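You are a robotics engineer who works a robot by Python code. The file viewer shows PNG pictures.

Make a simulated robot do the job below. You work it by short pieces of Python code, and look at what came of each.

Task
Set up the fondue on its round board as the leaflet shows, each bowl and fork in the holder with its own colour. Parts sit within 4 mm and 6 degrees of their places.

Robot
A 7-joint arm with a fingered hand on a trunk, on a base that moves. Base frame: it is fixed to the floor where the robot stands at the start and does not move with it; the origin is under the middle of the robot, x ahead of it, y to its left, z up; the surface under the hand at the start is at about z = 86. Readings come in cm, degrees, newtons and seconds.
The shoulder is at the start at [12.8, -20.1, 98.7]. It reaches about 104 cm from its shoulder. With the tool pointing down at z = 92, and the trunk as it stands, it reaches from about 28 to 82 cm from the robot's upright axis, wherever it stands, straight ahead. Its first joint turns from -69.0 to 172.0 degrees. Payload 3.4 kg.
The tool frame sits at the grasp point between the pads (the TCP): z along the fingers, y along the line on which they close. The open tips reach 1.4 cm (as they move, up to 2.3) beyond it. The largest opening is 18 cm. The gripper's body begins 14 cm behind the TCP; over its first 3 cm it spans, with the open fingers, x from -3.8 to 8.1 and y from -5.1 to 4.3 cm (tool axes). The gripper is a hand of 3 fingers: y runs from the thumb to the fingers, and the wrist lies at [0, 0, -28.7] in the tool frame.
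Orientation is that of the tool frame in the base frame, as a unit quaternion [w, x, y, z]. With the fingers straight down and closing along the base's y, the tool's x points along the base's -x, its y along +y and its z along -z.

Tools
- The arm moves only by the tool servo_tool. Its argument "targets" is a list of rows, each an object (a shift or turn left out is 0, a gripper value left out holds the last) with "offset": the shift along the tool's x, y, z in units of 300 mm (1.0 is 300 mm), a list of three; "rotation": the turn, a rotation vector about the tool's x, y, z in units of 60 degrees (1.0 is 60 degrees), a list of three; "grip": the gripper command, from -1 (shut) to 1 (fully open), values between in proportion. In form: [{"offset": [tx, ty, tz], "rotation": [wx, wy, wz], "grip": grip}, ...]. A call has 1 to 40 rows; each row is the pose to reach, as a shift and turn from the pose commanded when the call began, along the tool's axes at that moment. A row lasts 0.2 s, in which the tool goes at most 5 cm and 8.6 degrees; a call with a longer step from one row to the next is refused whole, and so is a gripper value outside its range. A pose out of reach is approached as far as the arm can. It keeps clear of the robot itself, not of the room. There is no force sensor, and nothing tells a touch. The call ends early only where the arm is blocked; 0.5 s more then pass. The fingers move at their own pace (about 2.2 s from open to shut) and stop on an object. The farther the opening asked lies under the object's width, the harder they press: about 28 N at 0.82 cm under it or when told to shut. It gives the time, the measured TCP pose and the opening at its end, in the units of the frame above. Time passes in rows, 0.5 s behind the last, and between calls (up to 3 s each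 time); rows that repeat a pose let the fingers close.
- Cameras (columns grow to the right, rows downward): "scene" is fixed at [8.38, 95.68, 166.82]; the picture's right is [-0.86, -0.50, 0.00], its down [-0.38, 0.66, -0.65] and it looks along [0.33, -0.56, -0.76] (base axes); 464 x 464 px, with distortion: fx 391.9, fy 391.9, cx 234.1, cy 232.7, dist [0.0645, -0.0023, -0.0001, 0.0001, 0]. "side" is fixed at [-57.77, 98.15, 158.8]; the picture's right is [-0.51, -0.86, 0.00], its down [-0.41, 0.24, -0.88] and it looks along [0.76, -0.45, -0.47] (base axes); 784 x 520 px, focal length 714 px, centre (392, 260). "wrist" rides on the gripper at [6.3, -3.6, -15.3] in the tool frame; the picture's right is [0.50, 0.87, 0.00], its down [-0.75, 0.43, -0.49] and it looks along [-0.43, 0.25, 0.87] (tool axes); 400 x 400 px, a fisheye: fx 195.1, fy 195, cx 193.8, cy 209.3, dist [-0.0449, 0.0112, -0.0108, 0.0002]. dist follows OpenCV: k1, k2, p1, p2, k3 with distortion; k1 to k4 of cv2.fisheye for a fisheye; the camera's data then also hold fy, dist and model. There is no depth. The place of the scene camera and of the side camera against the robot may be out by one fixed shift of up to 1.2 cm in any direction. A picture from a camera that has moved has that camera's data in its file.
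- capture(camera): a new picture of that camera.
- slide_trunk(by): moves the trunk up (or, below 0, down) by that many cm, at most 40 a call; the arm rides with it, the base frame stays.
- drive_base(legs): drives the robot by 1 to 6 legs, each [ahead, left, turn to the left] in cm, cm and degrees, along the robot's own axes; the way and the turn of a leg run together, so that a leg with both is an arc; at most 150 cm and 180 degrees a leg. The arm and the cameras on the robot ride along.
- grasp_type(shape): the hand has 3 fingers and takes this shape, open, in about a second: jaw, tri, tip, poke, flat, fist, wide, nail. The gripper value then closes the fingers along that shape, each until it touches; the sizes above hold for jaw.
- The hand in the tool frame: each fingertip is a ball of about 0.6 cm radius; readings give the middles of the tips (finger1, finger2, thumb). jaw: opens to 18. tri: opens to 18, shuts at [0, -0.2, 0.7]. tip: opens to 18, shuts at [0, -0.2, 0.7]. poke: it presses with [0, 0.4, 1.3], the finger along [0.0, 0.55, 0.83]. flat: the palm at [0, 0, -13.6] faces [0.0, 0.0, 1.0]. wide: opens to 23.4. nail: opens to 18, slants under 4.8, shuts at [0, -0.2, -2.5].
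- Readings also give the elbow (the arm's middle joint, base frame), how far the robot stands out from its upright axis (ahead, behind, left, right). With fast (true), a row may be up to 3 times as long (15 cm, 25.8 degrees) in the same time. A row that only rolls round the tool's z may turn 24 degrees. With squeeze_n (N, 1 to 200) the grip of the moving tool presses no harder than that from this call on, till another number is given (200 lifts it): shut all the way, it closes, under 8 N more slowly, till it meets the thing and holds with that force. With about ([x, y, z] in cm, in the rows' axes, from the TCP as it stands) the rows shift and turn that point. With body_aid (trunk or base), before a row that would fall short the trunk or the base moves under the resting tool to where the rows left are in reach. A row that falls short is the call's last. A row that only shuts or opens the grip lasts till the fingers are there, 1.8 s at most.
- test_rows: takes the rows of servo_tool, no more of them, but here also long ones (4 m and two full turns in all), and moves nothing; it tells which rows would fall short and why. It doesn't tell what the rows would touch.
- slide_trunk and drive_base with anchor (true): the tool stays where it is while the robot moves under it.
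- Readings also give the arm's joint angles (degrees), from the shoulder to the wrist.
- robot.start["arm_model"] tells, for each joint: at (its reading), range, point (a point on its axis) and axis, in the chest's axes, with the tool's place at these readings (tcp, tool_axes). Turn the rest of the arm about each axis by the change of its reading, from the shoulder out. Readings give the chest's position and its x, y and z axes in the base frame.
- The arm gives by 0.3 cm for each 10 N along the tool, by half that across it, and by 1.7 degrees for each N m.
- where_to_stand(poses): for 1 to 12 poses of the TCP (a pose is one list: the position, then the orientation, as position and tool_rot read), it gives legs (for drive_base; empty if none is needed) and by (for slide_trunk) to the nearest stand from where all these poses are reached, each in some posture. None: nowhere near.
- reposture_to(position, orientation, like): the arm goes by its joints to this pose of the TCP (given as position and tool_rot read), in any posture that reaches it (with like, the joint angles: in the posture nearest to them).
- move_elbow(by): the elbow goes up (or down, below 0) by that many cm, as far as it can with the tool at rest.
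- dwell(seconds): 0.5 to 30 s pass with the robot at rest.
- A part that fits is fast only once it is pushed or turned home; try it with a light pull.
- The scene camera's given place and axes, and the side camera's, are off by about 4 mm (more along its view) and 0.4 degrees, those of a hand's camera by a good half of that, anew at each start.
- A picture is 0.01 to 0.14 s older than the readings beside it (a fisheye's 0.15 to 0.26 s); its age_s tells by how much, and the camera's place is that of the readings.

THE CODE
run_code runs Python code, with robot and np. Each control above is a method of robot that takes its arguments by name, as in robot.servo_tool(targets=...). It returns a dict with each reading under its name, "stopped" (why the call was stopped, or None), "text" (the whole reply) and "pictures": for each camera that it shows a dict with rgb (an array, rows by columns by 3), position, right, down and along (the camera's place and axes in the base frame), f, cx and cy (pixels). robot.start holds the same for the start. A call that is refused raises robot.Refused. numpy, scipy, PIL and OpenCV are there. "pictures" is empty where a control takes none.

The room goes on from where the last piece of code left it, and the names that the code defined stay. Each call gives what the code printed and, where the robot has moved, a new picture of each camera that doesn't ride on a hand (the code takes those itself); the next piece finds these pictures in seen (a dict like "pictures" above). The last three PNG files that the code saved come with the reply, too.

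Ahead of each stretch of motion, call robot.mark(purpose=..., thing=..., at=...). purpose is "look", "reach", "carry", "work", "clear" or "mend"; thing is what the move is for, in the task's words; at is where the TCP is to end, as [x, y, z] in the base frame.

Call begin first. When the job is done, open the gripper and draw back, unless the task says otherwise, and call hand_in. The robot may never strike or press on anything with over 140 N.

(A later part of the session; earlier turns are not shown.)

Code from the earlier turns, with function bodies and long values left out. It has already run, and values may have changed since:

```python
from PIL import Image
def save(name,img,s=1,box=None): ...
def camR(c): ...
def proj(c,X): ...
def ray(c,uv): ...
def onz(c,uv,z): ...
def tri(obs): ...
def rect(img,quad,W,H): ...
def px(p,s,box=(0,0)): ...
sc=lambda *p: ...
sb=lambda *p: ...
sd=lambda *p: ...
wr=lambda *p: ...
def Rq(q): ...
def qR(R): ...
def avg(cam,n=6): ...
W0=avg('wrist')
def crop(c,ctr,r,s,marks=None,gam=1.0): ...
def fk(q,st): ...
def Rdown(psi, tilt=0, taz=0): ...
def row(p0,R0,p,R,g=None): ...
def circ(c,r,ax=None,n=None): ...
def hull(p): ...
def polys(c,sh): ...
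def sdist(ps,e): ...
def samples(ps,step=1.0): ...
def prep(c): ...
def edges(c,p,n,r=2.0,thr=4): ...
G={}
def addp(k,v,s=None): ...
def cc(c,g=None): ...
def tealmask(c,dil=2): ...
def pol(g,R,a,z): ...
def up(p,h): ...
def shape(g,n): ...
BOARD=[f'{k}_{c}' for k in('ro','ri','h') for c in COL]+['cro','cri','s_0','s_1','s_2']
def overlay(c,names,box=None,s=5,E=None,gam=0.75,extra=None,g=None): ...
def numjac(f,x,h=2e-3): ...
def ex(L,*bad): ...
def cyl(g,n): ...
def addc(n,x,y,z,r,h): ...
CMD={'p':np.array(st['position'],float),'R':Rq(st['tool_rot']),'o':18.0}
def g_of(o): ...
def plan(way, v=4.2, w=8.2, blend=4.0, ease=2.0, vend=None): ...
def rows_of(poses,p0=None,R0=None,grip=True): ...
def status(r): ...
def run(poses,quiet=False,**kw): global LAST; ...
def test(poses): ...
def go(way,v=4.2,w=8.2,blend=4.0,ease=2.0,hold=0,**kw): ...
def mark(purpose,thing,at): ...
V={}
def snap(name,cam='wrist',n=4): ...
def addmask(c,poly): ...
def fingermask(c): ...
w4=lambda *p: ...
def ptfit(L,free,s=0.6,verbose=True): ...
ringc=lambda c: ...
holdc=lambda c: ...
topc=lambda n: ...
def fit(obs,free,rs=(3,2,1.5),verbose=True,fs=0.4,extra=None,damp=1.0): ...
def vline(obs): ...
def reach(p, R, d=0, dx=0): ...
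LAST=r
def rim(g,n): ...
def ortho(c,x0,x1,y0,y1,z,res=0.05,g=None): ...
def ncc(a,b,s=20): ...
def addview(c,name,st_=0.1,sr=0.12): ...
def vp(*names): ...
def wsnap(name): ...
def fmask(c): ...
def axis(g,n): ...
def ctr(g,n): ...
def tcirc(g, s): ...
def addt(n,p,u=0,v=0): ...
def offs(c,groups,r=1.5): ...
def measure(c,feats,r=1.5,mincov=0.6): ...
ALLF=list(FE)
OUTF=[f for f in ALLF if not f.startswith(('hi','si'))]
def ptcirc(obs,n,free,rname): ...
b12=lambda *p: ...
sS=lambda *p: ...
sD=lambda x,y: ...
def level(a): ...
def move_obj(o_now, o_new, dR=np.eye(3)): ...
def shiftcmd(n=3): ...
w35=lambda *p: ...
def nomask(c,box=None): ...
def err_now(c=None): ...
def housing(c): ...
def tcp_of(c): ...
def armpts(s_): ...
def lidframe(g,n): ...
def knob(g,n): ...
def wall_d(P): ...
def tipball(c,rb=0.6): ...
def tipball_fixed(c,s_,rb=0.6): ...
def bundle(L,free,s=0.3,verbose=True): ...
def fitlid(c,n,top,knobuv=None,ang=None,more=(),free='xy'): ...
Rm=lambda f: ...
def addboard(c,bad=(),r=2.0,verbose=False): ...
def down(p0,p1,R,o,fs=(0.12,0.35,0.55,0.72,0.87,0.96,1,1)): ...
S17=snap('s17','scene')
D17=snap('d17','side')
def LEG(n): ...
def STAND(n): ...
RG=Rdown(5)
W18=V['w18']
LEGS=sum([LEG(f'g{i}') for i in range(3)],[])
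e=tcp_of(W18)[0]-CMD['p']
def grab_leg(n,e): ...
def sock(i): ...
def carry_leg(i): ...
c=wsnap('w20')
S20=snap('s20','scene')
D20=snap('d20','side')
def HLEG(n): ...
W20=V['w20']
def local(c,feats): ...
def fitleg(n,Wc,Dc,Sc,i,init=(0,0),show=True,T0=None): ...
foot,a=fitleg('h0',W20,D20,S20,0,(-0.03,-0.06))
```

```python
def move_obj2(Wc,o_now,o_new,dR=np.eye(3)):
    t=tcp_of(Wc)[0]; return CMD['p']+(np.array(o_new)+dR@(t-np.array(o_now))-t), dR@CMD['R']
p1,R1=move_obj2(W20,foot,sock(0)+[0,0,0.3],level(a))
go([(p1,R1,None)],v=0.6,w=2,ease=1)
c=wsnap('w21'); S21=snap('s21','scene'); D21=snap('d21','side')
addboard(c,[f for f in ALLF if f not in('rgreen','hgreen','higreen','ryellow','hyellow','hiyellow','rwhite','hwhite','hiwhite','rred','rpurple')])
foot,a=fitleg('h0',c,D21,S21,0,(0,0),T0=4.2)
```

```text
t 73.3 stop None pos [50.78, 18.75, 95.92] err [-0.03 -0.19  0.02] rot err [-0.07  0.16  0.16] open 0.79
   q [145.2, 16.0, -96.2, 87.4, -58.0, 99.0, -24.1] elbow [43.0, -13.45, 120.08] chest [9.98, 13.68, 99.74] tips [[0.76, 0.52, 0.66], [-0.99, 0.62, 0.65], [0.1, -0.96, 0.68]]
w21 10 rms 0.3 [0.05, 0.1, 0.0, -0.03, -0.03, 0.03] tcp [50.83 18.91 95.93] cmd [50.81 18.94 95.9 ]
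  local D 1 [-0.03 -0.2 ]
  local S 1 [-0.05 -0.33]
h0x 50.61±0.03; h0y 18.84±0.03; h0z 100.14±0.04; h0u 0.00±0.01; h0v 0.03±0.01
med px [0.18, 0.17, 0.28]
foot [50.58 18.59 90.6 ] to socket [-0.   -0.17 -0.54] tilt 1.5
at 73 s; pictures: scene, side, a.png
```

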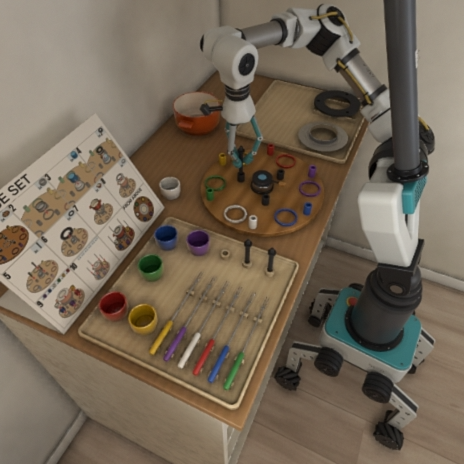

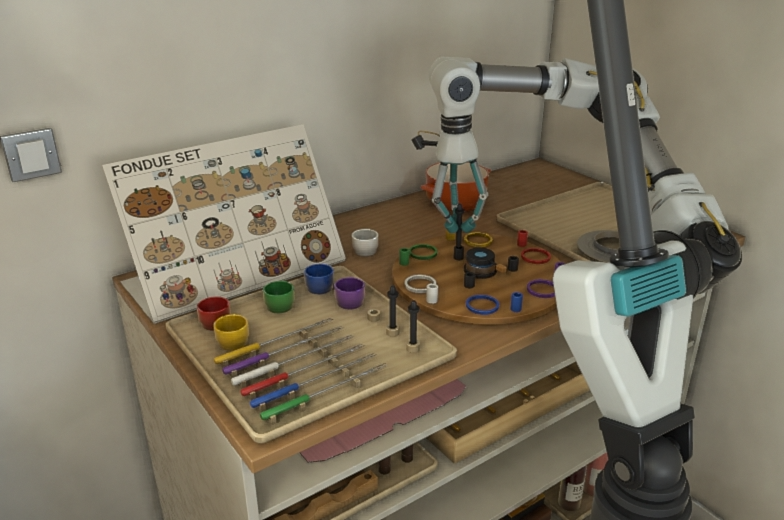

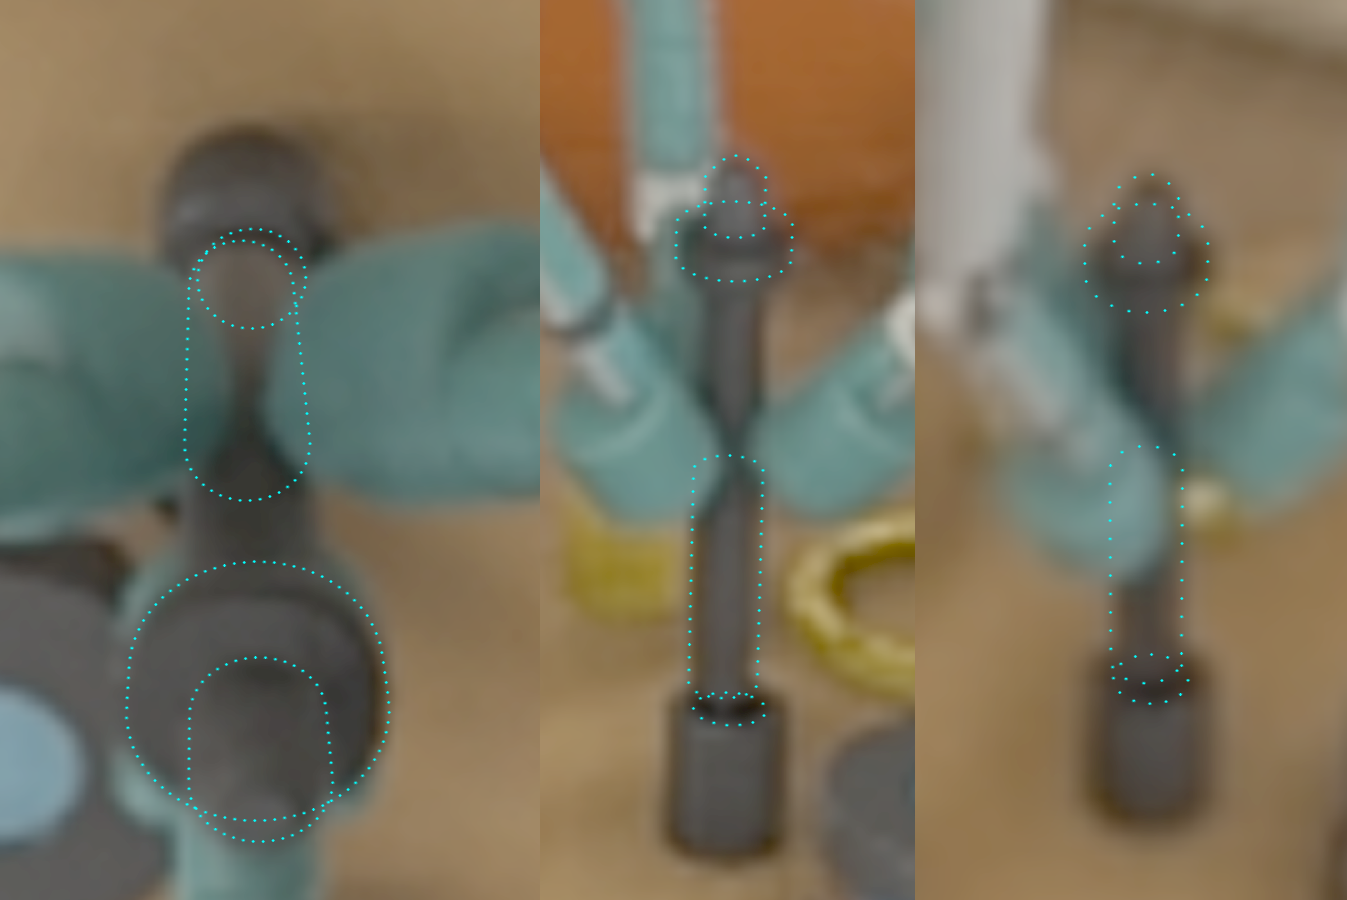

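```python
W21=V['w21']
p0=CMD['p'].copy(); R=CMD['R']; p1=p0+[0.02,-0.11,-1.2]
run(down(p0,p1,R,0.0,(0.1,0.3,0.55,0.8,1)))
c=wsnap('w22'); S22=snap('s22','scene'); D22=snap('d22','side')
addboard(c,[f for f in ALLF if f not in('rgreen','hgreen','higreen','ryellow','hyellow','hiyellow','rwhite','hwhite','hiwhite','rred','rpurple')])
foot,a=fitleg('h0',c,D22,S22,0,(0,0),T0=4.2)
```

```text
t 74.6 stop None pos [50.86, 18.81, 94.88] err [ 0.03 -0.02  0.18] rot err [-0.18  0.15  0.16] open 0.92
   q [144.4, 16.3, -96.5, 88.3, -58.7, 98.2, -23.8] elbow [42.93, -13.79, 119.59] chest [9.99, 13.68, 99.73] tips [[0.76, 0.52, 0.66], [-1.06, 0.67, 0.57], [0.1, -0.96, 0.68]]
w22 10 rms 0.24 [0.01, -0.0, 0.12, 0.06, -0.04, -0.02] tcp [50.91 18.78 94.99] cmd [50.83 18.83 94.7 ]
  local D 1 [-0.03 -0.17]
  local S 1 [-0.06 -0.31]
h0x 50.87±0.04; h0y 18.81±0.03; h0z 99.19±0.05; h0u -0.01±0.01; h0v 0.07±0.01
med px [0.3, 0.26, 0.47]
foot [50.92 18.17 89.66] to socket [-0.35  0.25  0.4 ] tilt 3.9
at 75 s; pictures: scene, side, a.png
```

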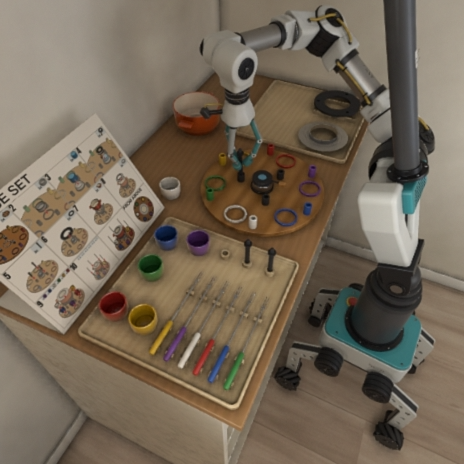

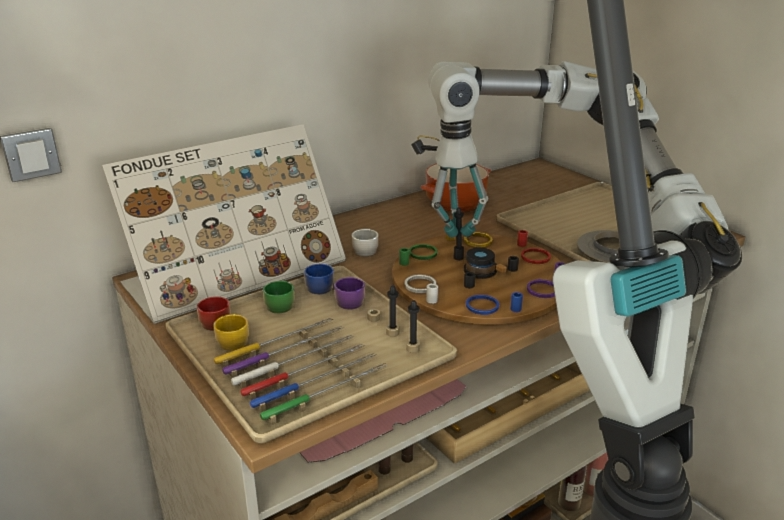

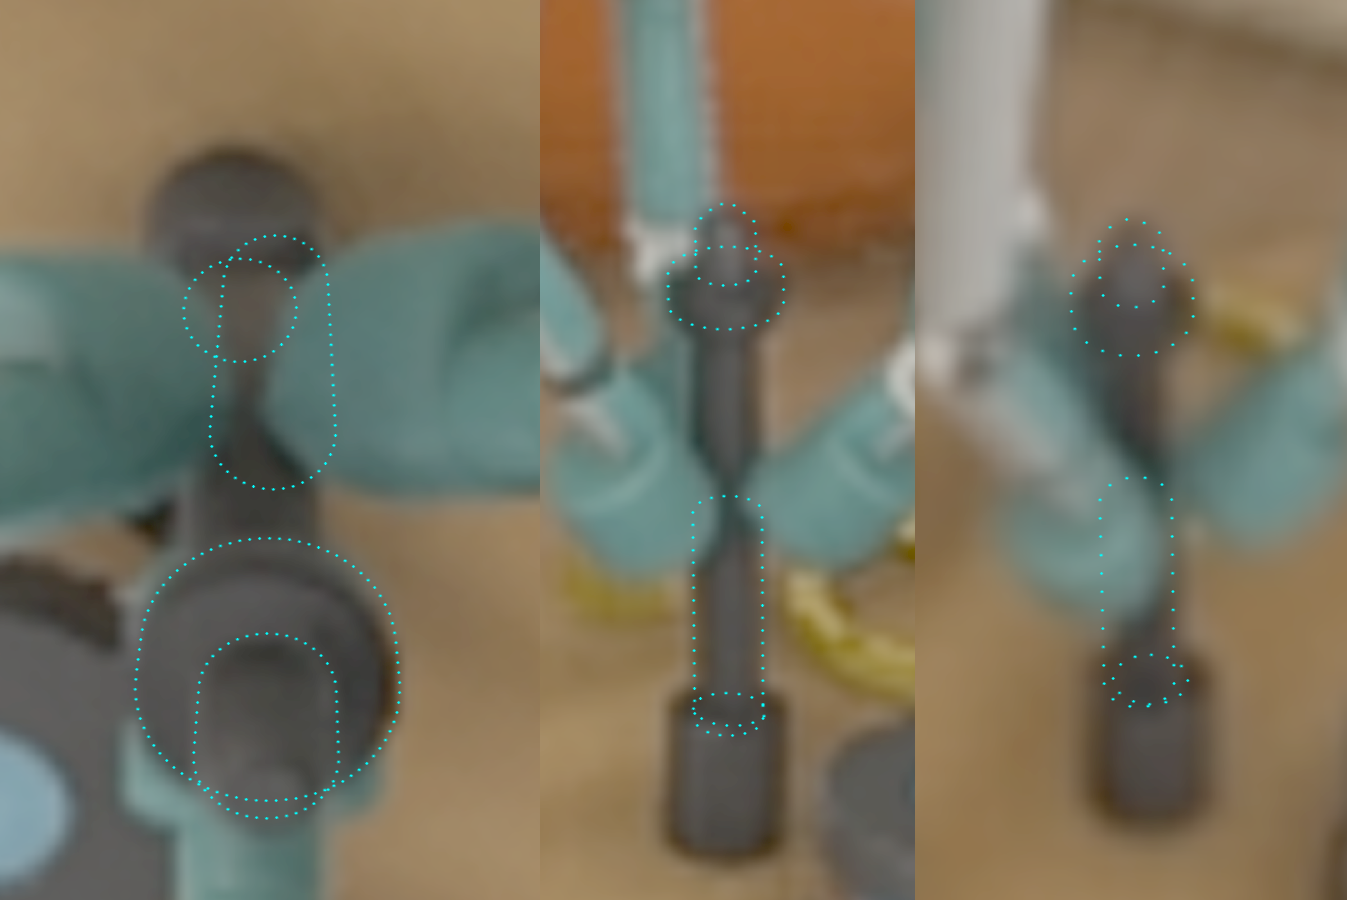

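```python
W22=V['w22']
p0=CMD['p'].copy(); R=CMD['R']; p1=p0+[-0.17,-0.22,0]
run([(p1,R,0.0),(p1+[0,0,-0.1],R,0.0),(p1+[0,0,-0.35],R,0.0),(p1+[0,0,-0.6],R,0.0),(p1+[0,0,-0.8],R,0.0)])
c=wsnap('w23'); S23=snap('s23','scene'); D23=snap('d23','side')
OKF=[f for f in ALLF if f not in('rgreen','hgreen','higreen','ryellow','hyellow','hiyellow','rwhite','hwhite','hiwhite','rred','rpurple')]
addboard(c,OKF)
def fitin(n,Dc,Sc,i,ztop,Wc=None,show=True):
    # a leg whose foot is in socket i: its top and lean
    s=sock(i); addt(n,[s[0],s[1],ztop]); Dl=local(Dc,[f's{i}']); Sl=local(Sc,[f's{i}'])
    NN=[f't_{n}:gr,-gc1;gr,-{ztop-s[2]-0.3}',f't_{n}:gcr,-gc0;gcr,-gc1',f't_{n}:0.2,0;gpr,-0.3;gpr,-gc0']
    def ex_(g):
        a=axis(g,n); c0=ctr(g,n); q=c0+a*(s[2]-c0[2])/a[2]; return (q-s)[:2]/0.08
    fit([(Dl,NN),(Sl,NN)]+([(Wc,NN[1:2])] if Wc else []),[n+k for k in 'xyzuv'],rs=(2,1.2,1),extra=ex_)
    if show:
        u=proj(cc(Dl),s+[0,0,4.5])[0].astype(int); v=proj(cc(Sl),s+[0,0,4.5])[0].astype(int); NN=NN+[f'si_{i}']
        Image.fromarray(np.hstack(([overlay(Wc,NN[1:],box=[168,145,222,235],s=10,gam=0.5)] if Wc else [])+[overlay(Dl,NN,box=[u[0]-15,u[1]-36,u[0]+15,u[1]+36],s=12.5,gam=0.5),overlay(Sl,NN,box=[v[0]-12,v[1]-25,v[0]+12,v[1]+25],s=18,gam=0.5)])).save('a.png')
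fitin('h0',D23,S23,0,tcp_of(c)[0][2]+4.2,c)
```

```text
t 75.9 stop None pos [50.72, 18.76, 93.86] err [ 0.06  0.15 -0.04] rot err [0.05 0.05 0.28] open 0.93
   q [143.7, 16.7, -96.6, 89.7, -59.3, 97.3, -23.0] elbow [43.37, -13.84, 118.89] chest [9.99, 13.69, 99.73] tips [[0.85, 0.43, 0.67], [-1.06, 0.67, 0.57], [0.1, -0.96, 0.68]]
w23 10 rms 0.24 [-0.04, -0.02, 0.02, 0.01, -0.06, 0.02] tcp [50.68 18.66 93.95] cmd [50.66 18.61 93.9 ]
  local D 1 [-0.04 -0.17]
  local S 1 [-0.07 -0.43]
h0x 50.48±0.03; h0y 18.58±0.03; h0z 98.20±0.04; h0u -0.01±0.01; h0v 0.02±0.01
med px [0.24, 0.32, 0.39]
at 76 s; pictures: scene, side, a.png
```

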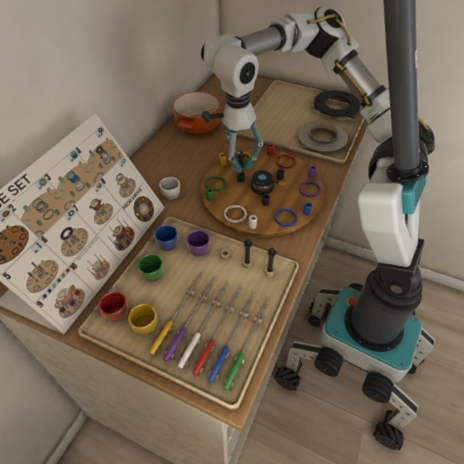

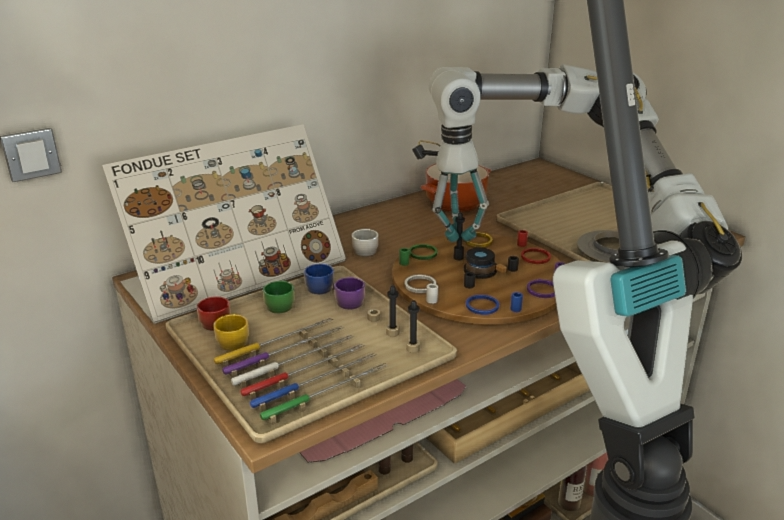

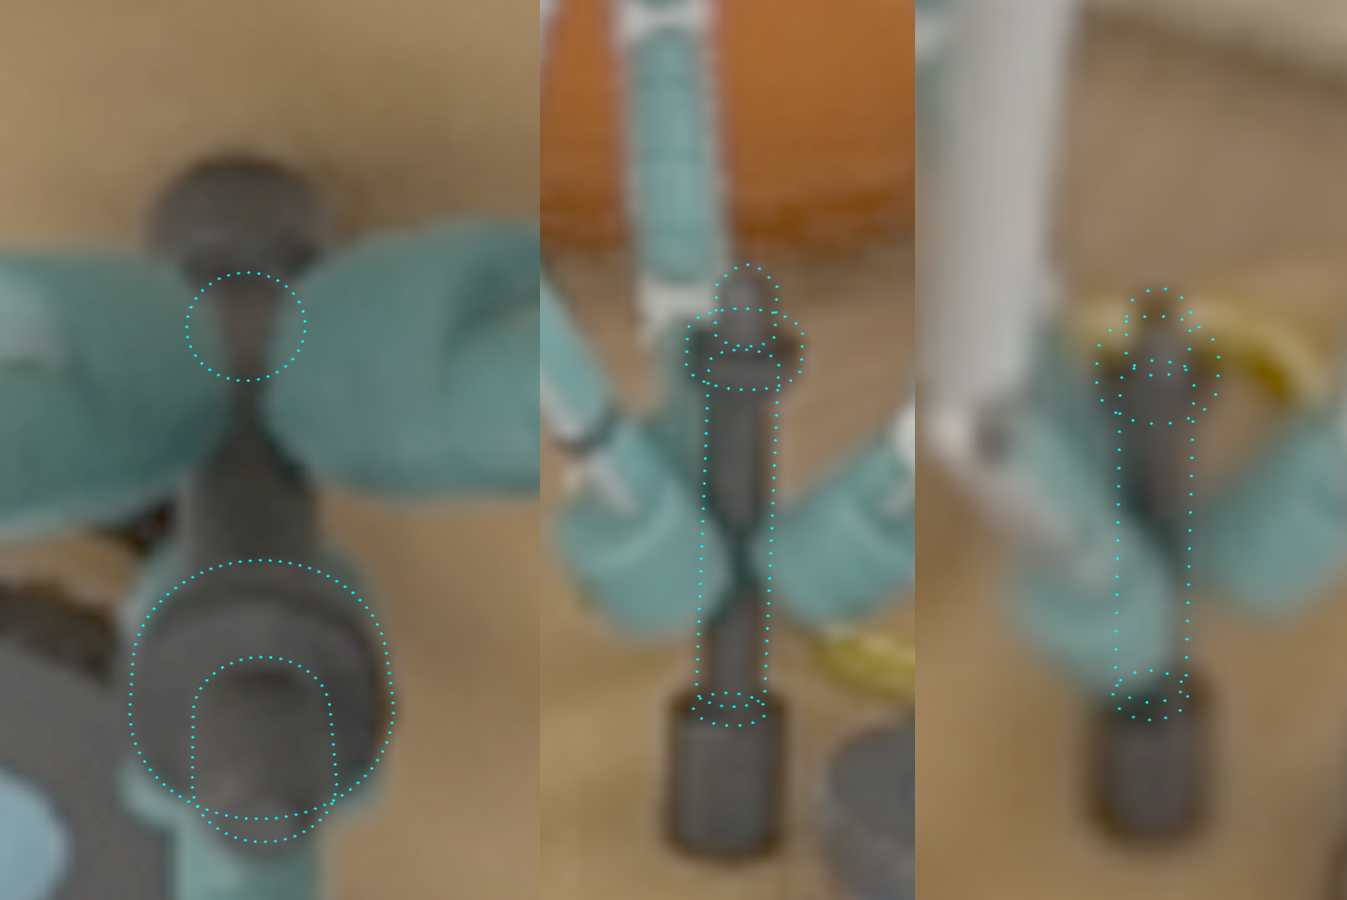

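```python
p0=CMD['p'].copy(); R=CMD['R']; p1=p0+[0.03,-0.08,-1.5]
mark('work','leg',p1)
run(down(p0,p1,R,0.0,(0.2,0.45,0.68,0.86,1)))
c=wsnap('w24'); S24=snap('s24','scene'); D24=snap('d24','side')
addboard(c,OKF)
fitin('h0',D24,S24,0,tcp_of(c)[0][2]+4.2,c)
```

```text
t 77.1 stop None pos [50.64, 18.59, 92.83] err [-0.05  0.06  0.43] rot err [0.05 0.16 0.16] open 1.05
   q [142.8, 17.0, -96.9, 90.8, -60.1, 96.4, -22.6] elbow [43.29, -13.87, 118.56] chest [9.93, 13.68, 99.76] tips [[0.85, 0.43, 0.67], [-1.06, 0.67, 0.57], [0.04, -0.95, 0.58]]
w24 10 rms 0.41 [0.06, 0.03, -0.1, 0.06, -0.04, -0.09] tcp [50.69 18.57 92.8 ] cmd [50.69 18.53 92.4 ]
  local D 1 [-0.04 -0.13]
  local S 0 [0. 0.]
h0x 50.55±0.04; h0y 18.46±0.04; h0z 97.18±0.05; h0u 0.00±0.01; h0v 0.01±0.01
med px [0.28, 0.44, 0.31]
at 77 s; pictures: scene, side, a.png
```

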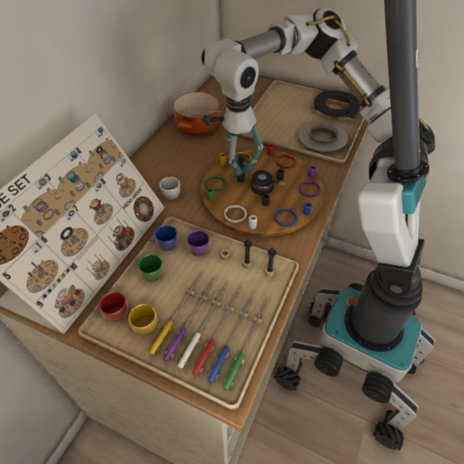

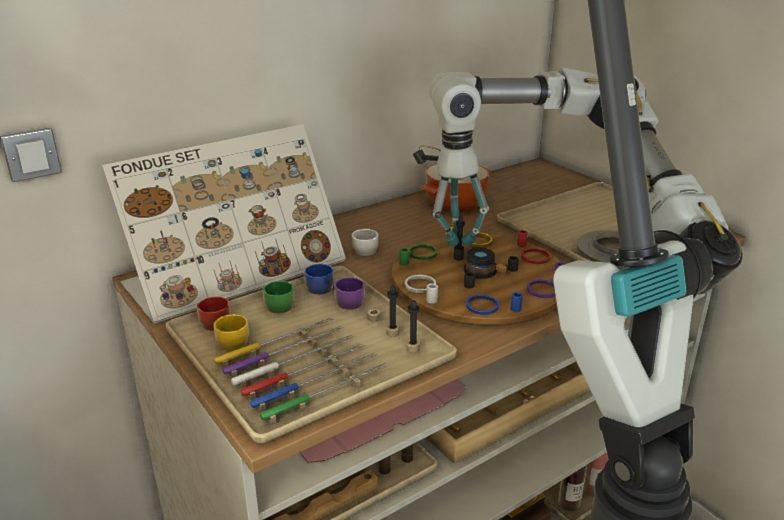

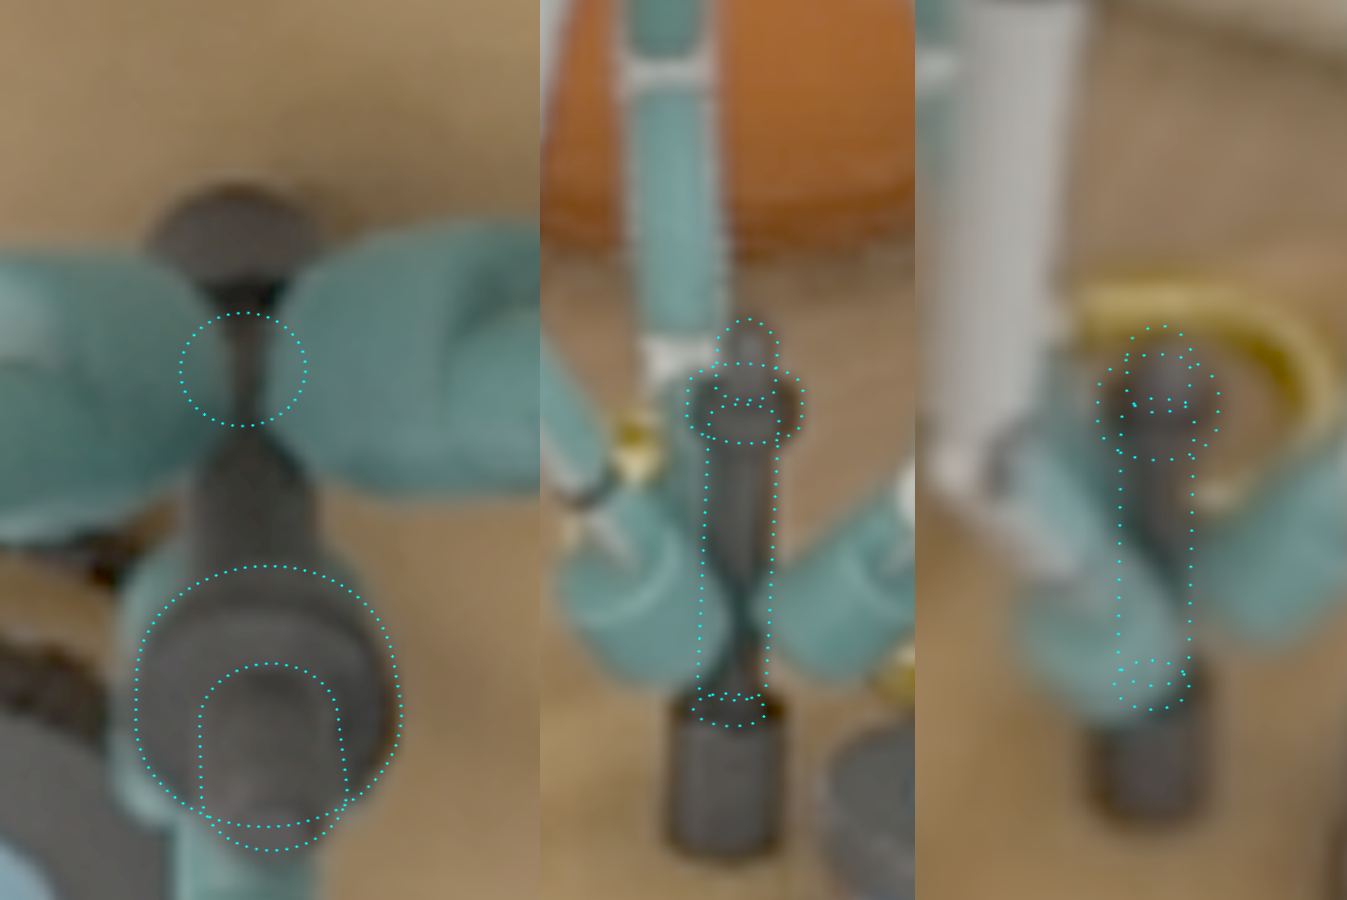

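```python
W24=V['w24']
def boardcheck(*cs):
    for c in cs:
        m=measure(c,OUTF[:-1],1.5,0.7); print(c['kind'],{l[3]:np.round(l[2]-proj(cc(c),l[1](G))[0],1).tolist() for l in m})
def next_leg(n,R=RG):
    p=CMD['p'].copy(); R0=CMD['R']; g=ctr(G,n)
    mark('clear','leg',p+[0,0,7.5])
    run([(p+[0,0,0.4],R0,0.0),(p+[0,0,0.4],R0,4.0)],quiet=True)
    mark('reach','leg',[g[0],g[1],92.1])
    go([([p[0],p[1],101.5],None,4.0),([g[0],g[1],101.5],R,4.0),([g[0],g[1],98.8],R,4.0)],blend=2.2)
boardcheck(D24,S24)
for n in('g1','g2'):
    g=ctr(G,n); print(test(plan([([50.6,18.4,101.5],None,4.0),([g[0],g[1],101.5],RG,4.0),([g[0],g[1],92],RG,4.0)])))
```

```text
D {'rwhite': [-0.0, -0.0], 'hwhite': [-0.1, -0.2], 'rblue': [-0.1, 0.0], 'hblue': [0.1, 0.1], 'rpurple': [-0.0, -0.1], 'rred': [-0.0, 0.6], 'hred': [0.0, -0.2], 'rgreen': [0.2, 0.5], 'hgreen': [-0.3, 0.2], 's0': [-0.0, -0.1], 's1': [-0.0, -0.3], 's2': [0.0, -0.2]}
S {'rwhite': [0.1, -0.4], 'hwhite': [0.1, -0.2], 'rblue': [-0.1, -0.2], 'hblue': [0.1, 0.2], 'rpurple': [-0.2, 0.7], 'hpurple': [-0.0, 0.2], 'rred': [-0.1, 0.5], 'hred': [-0.1, 0.1], 'hyellow': [0.6, -0.1], 'rgreen': [-0.3, 0.6], 'hgreen': [-0.5, 0.4], 's1': [-0.0, 0.2], 's2': [0.0, 0.1]}
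True
True
at 77 s; pictures: scene, side
```

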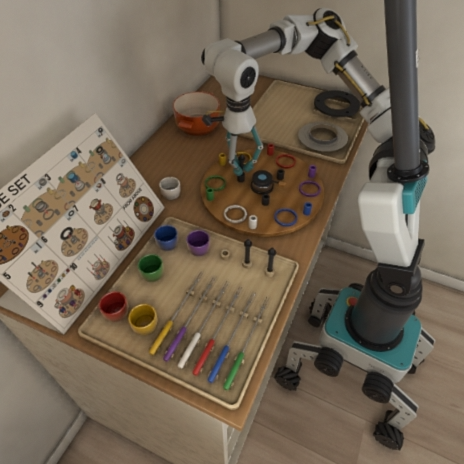

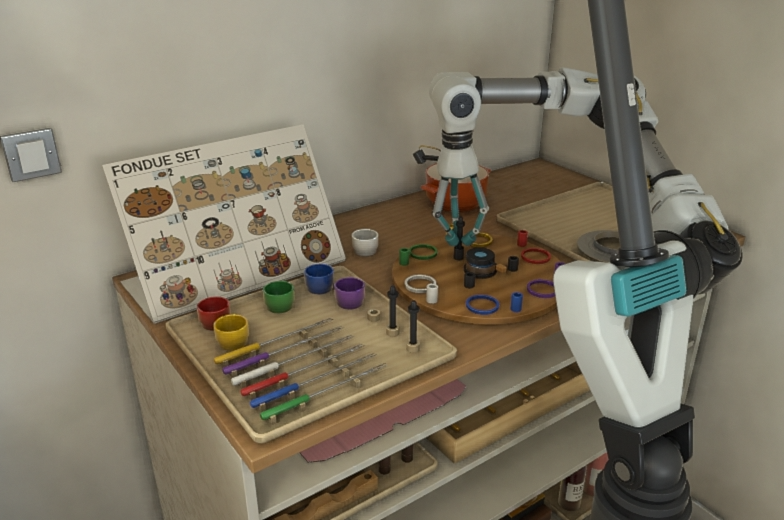

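```python
GOFF=np.array([0.12,0.15,0])
def next_leg(n,name,R=RG):
    p=CMD['p'].copy(); R0=CMD['R']; g=ctr(G,n)+GOFF
    mark('clear','leg',p+[0,0,7.5])
    run([(p+[0,0,0.4],R0,0.0),(p+[0,0,0.4],R0,4.0)],quiet=True)
    mark('reach','leg',[g[0],g[1],92.1])
    go([([p[0],p[1],102],None,4.0),([g[0],g[1],102],R,4.0),([g[0],g[1],92.15],R,4.0)],blend=2.6,ease=2.5)
    c=wsnap(name); addt('tmp',ctr(G,n)); NN=LEG('tmp')[:2]
    fit([(c,NN)],['tmpx','tmpy'],rs=(3,2,1.2)); t=tcp_of(c)[0]; d=(ctr(G,'tmp')+GOFF-t)*[1,1,0]; print('leg',ctr(G,'tmp'),'tcp',t,'shift',d)
    Image.fromarray(overlay(c,LEG('tmp')+STAND('tmp'),box=[140,140,250,250],s=8,gam=0.6)).save('a.png'); return d
d=next_leg('g1','w25')
```

```text
t 82.8 stop None pos [34.65, 44.15, 92.16] err [ 0.11 -0.05  0.01] rot err [0.1  0.23 0.16] open 4.19
   q [151.6, -17.6, -92.9, 75.9, -49.1, 85.5, -4.3] elbow [38.7, 8.81, 121.69] chest [10.06, 14.13, 99.36] tips [[2.32, 1.28, 0.65], [-2.33, 1.33, 0.68], [-0.01, -2.7, 0.76]]
tmpx 34.43±0.02; tmpy 44.03±0.02
med px [0.36]
leg [34.43223114 44.02745932 96.13105844] tcp [34.65421905 44.21996928 92.11231841] shift [-0.10198791 -0.04250996  0.        ]
at 83 s; pictures: scene, side, a.png
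```

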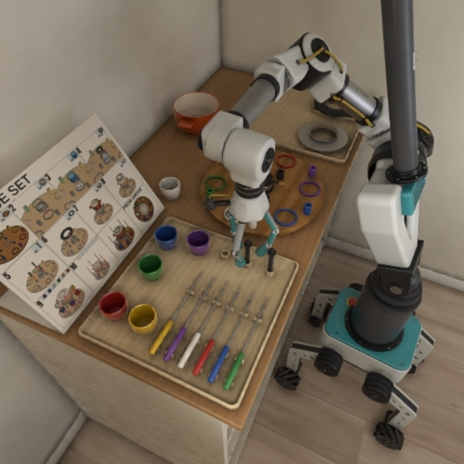

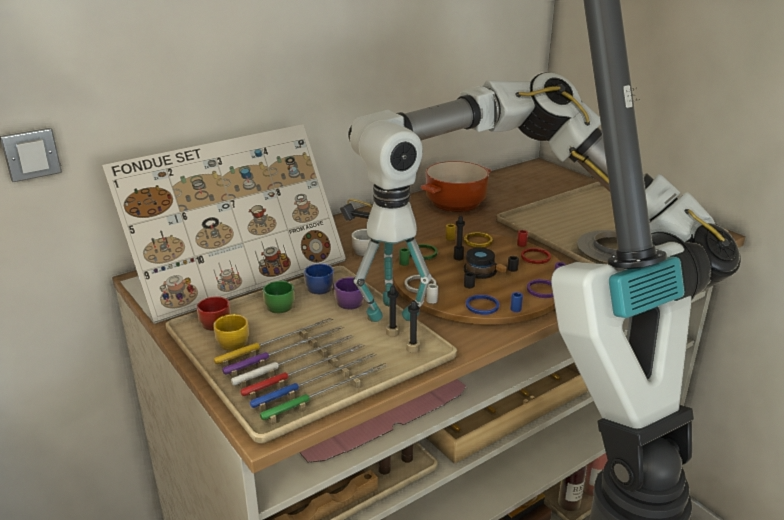

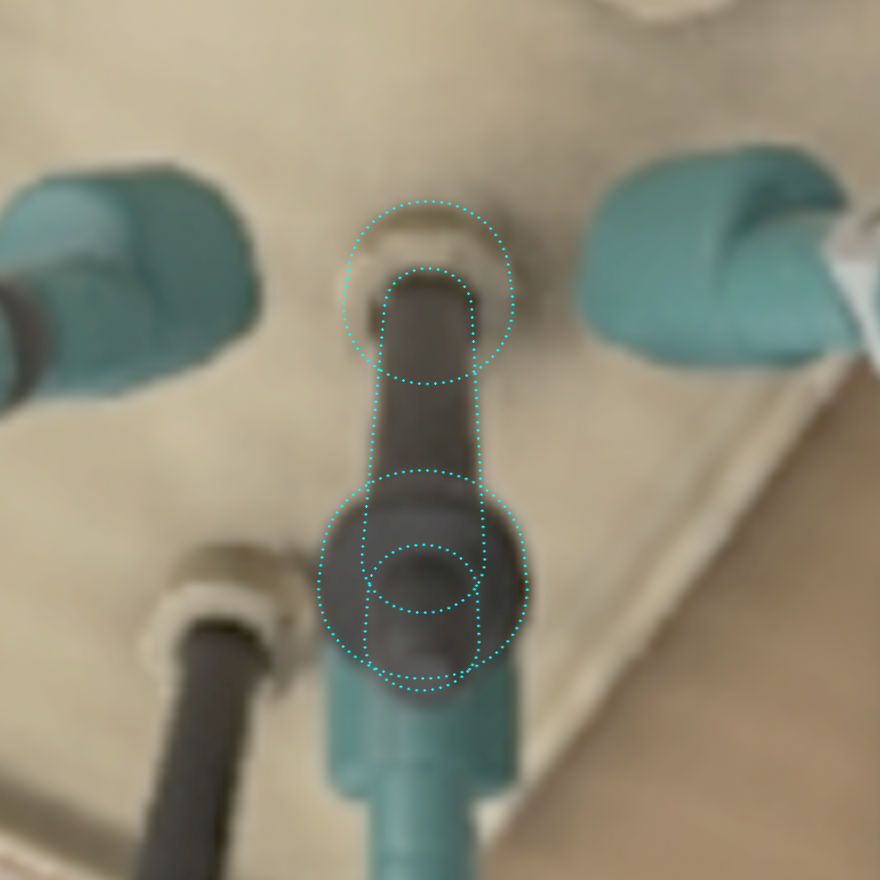

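```python
W25=V['w25']
G.update(gc1=1.5,gc0=1.15); addt('tmp',ctr(G,'g1')+[0,0,0.05])
E=fit([(W25,LEG('tmp')),(D17,LEG('g1')+LEG('g0')+LEG('g2')),(W18,LEG('g1')+LEG('g0')+LEG('g2'))],['tmpx','tmpy','gr','gcr','gc0','gc1','gpr','g0z','g1z','g2z'],rs=(2.5,1.5,1))
d=(ctr(G,'tmp')+GOFF-tcp_of(W25)[0])*[1,1,0]; print(d)
def close_leg(d):
    p=CMD['p']+d; R=CMD['R']
    run([(p,R,2.6),(p,R,2.6),(p,R,0.0)],squeeze_n=7.5)
close_leg(d)
carry_leg(2)
c=wsnap('w26'); S26=snap('s26','scene'); D26=snap('d26','side')
G['gT']=9.45
Image.fromarray(overlay(c,BOARD,box=[0,0,400,380],s=3.5)).save('b.png')
```

```text
tmpx 34.39±0.03; tmpy 44.00±0.02; gr 0.58±0.01; gcr 0.97±0.01; gc0 1.17±0.05; gc1 1.64±0.05; gpr 0.47±0.02; g0z 96.17±0.05; g1z 96.15±0.05; g2z 96.09±0.05
med px [0.35, 0.25, 0.27]
[-0.13999434 -0.06634201  0.        ]
t 84.7 stop None pos [34.46, 44.08, 92.04] err [ 0.06 -0.06 -0.11] rot err [0.1  0.23 0.16] open 0.99
   q [151.6, -17.5, -92.9, 76.3, -49.2, 85.4, -4.0] elbow [39.12, 8.67, 121.63] chest [10.06, 14.13, 99.35] tips [[0.69, 0.46, 0.75], [-1.05, 0.6, 0.67], [-0.02, -0.99, 0.69]]
t 88.2 stop None pos [40.97, 11.37, 96.72] err [ 0.03 -0.27  0.02] rot err [-0.01  0.34  0.16] open 1.0
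   q [147.6, 31.6, -89.9, 110.4, -54.0, 97.0, -14.2] elbow [38.88, -23.42, 119.49] chest [10.02, 13.8, 99.53] tips [[0.66, 0.36, 0.73], [-0.99, 0.52, 0.65], [-0.06, -1.04, 0.65]]
at 88 s; pictures: scene, side, b.png
```

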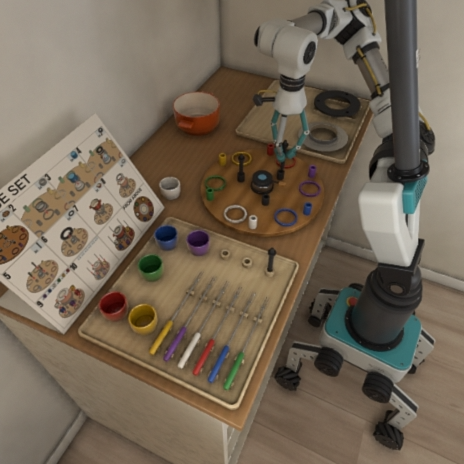

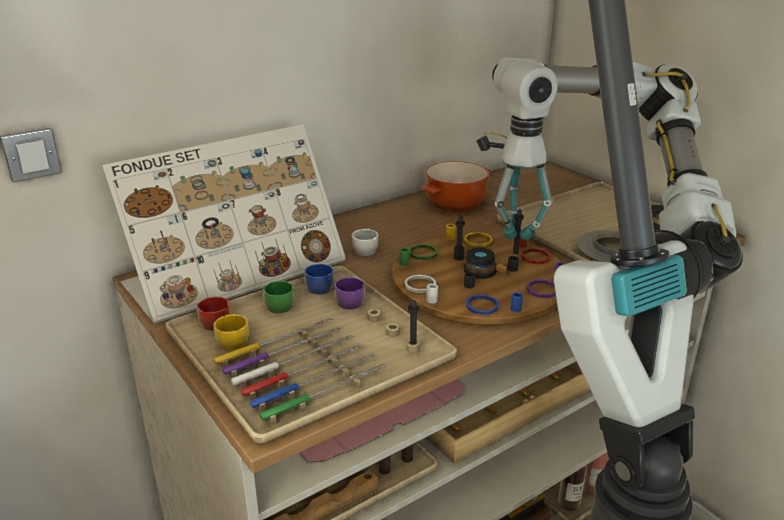

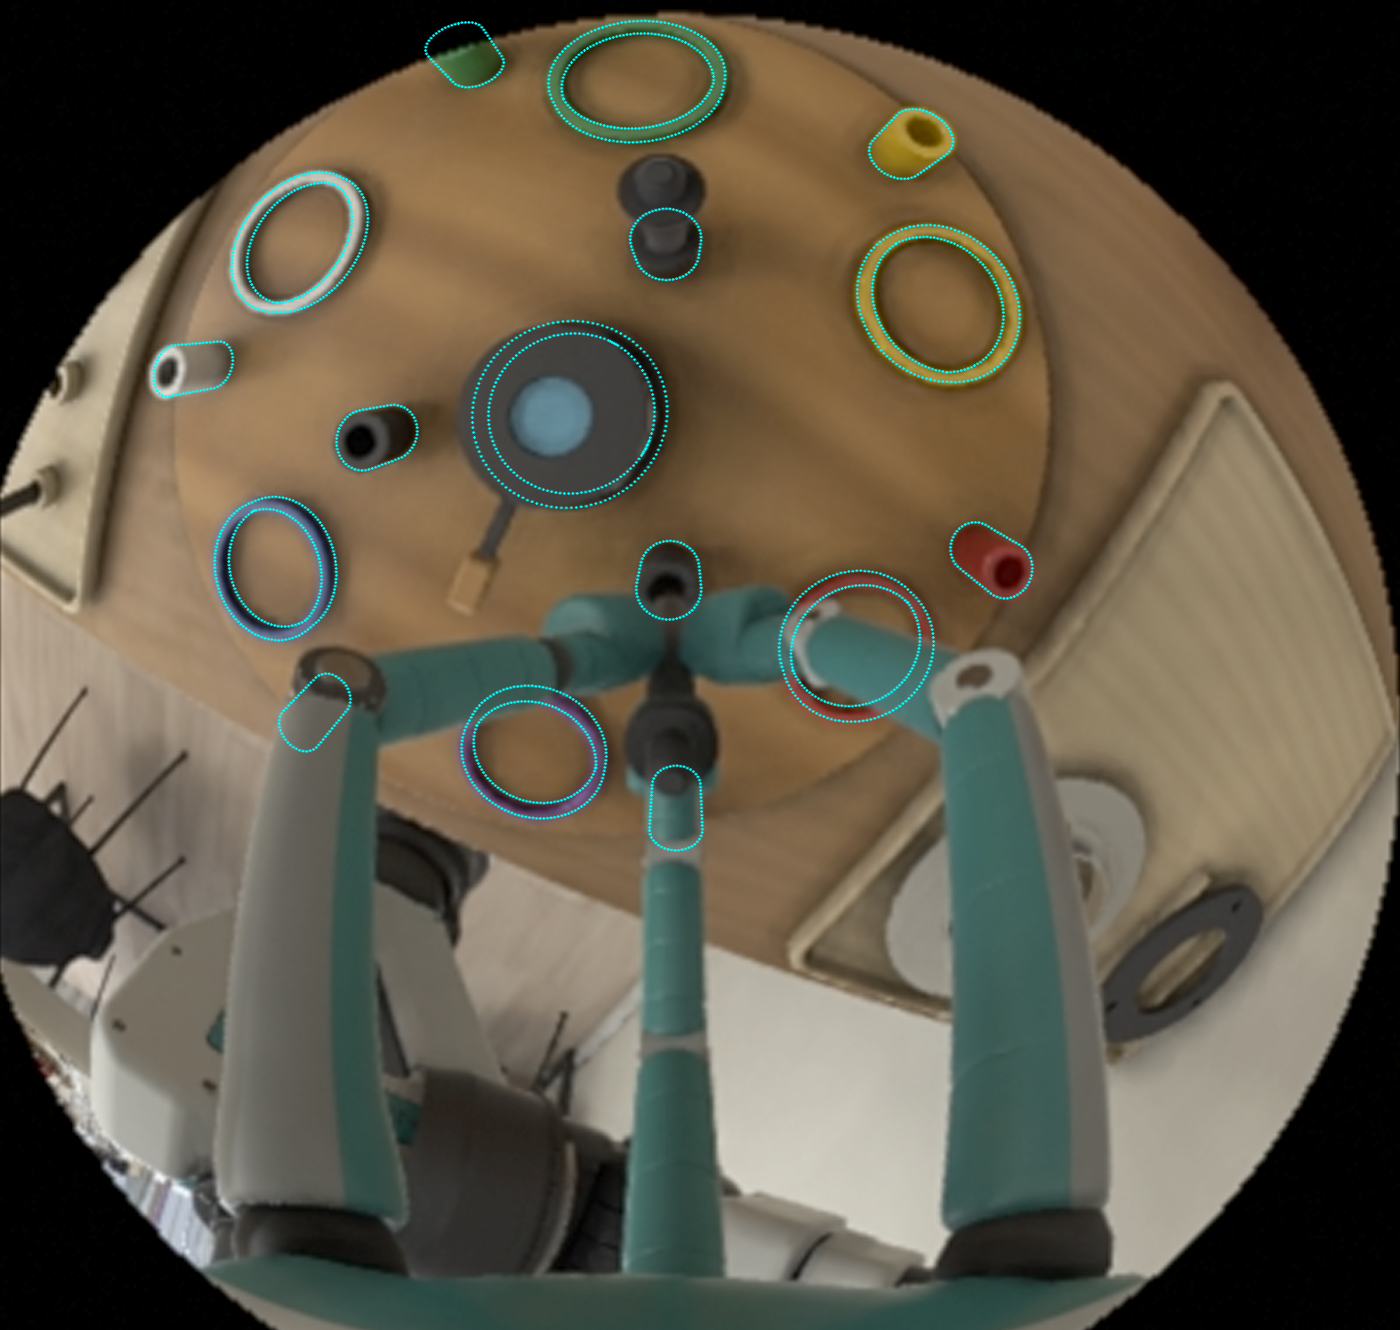

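```python
W26=V['w26']
def only(*k): return [f for f in ALLF if f not in k]
OK2=only('rgreen','rwhite','ryellow','rblue','rpurple','hwhite','hiwhite','hyellow','hiyellow','hred','hired','s1','si1')
addboard(W26,OK2)
foot,a=fitleg('h1',W26,D26,S26,2,(-0.02,-0.02),T0=4.15)
```

```text
w26 12 rms 0.18 [0.04, 0.01, -0.17, 0.03, -0.03, -0.0] tcp [41.05 11.38 96.55] cmd [40.94 11.64 96.7 ]
  local D 1 [ 0.01 -0.22]
  local S 1 [ 0.03 -0.01]
h1x 40.94±0.03; h1y 11.32±0.03; h1z 100.80±0.04; h1u 0.02±0.01; h1v -0.01±0.01
med px [0.24, 0.24, 0.29]
foot [40.77 11.39 91.35] to socket [ 0.17  0.25 -1.29] tilt 1.1
at 88 s; pictures: a.png
```

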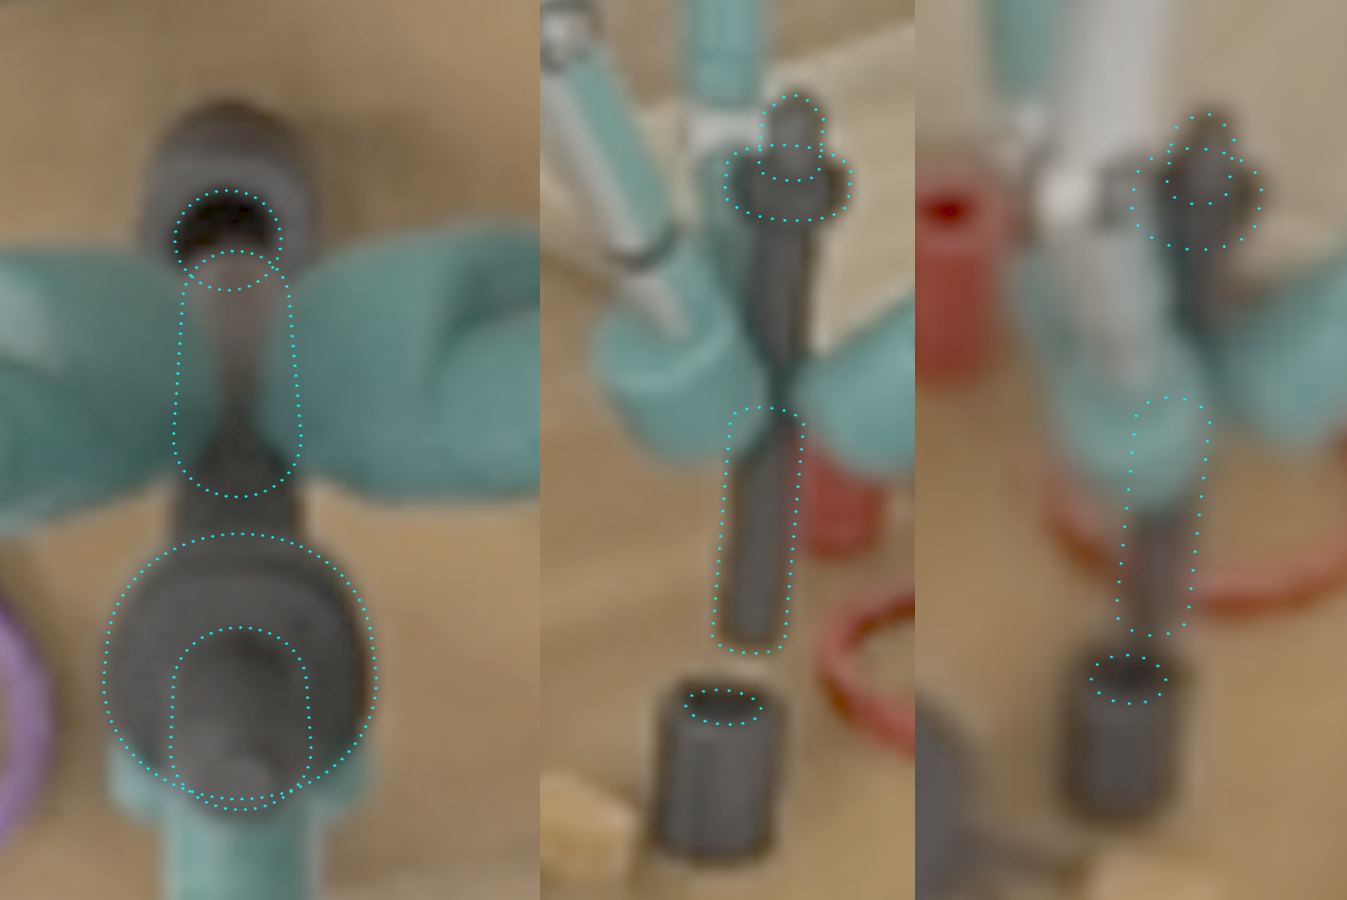

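```python
def abs_move(Wc,o_now,o_new,dR=np.eye(3),e=(0.03,-0.03,0.03)):
    t=tcp_of(Wc)[0]; return np.array(o_new)+dR@(t-np.array(o_now))-e, dR@CMD['R']
p1,R1=abs_move(W26,foot,sock(2)+[0,0,0.4],level(a))
go([(p1,R1,None)],v=0.6,w=2,ease=1)
c=wsnap('w27'); S27=snap('s27','scene'); D27=snap('d27','side')
addboard(c,OK2)
# the leg is fixed in the hand: carry its pose over from the last picture
def carry_over(Wa,Wb,pt,ax):
    ta,Ra=tcp_of(Wa); tb,Rb=tcp_of(Wb); return tb+Rb@Ra.T@(pt-ta),Rb@Ra.T@ax
f2,a2=carry_over(W26,c,foot,a); print('predicted',(sock(2)-f2).round(2),a2.round(3))
foot,a=fitleg('h1',c,D27,S27,2,(0,0),T0=4.25)
```

```text
t 89.2 stop None pos [41.24, 11.64, 95.63] err [ 0.14 -0.05 -0.01] rot err [0.11 0.2  0.16] open 1.0
   q [147.2, 31.2, -90.2, 111.4, -55.5, 95.9, -13.3] elbow [39.39, -23.32, 119.28] chest [10.02, 13.8, 99.53] tips [[0.66, 0.36, 0.73], [-0.99, 0.52, 0.65], [-0.06, -1.04, 0.65]]
w27 13 rms 0.22 [-0.08, -0.0, -0.04, 0.02, 0.09, -0.08] tcp [41.13 11.68 95.61] cmd [41.1  11.69 95.64]
predicted [ 0.   -0.04 -0.34] [ 0.001 -0.003  1.   ]
  local D 1 [-0.01 -0.22]
  local S 1 [ 0.04 -0.17]
h1x 40.99±0.03; h1y 11.67±0.03; h1z 99.90±0.04; h1u 0.01±0.01; h1v -0.00±0.01
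med px [0.26, 0.18, 0.37]
foot [40.92 11.72 90.45] to socket [ 0.02 -0.07 -0.39] tilt 0.5
at 89 s; pictures: scene, side, a.png
```

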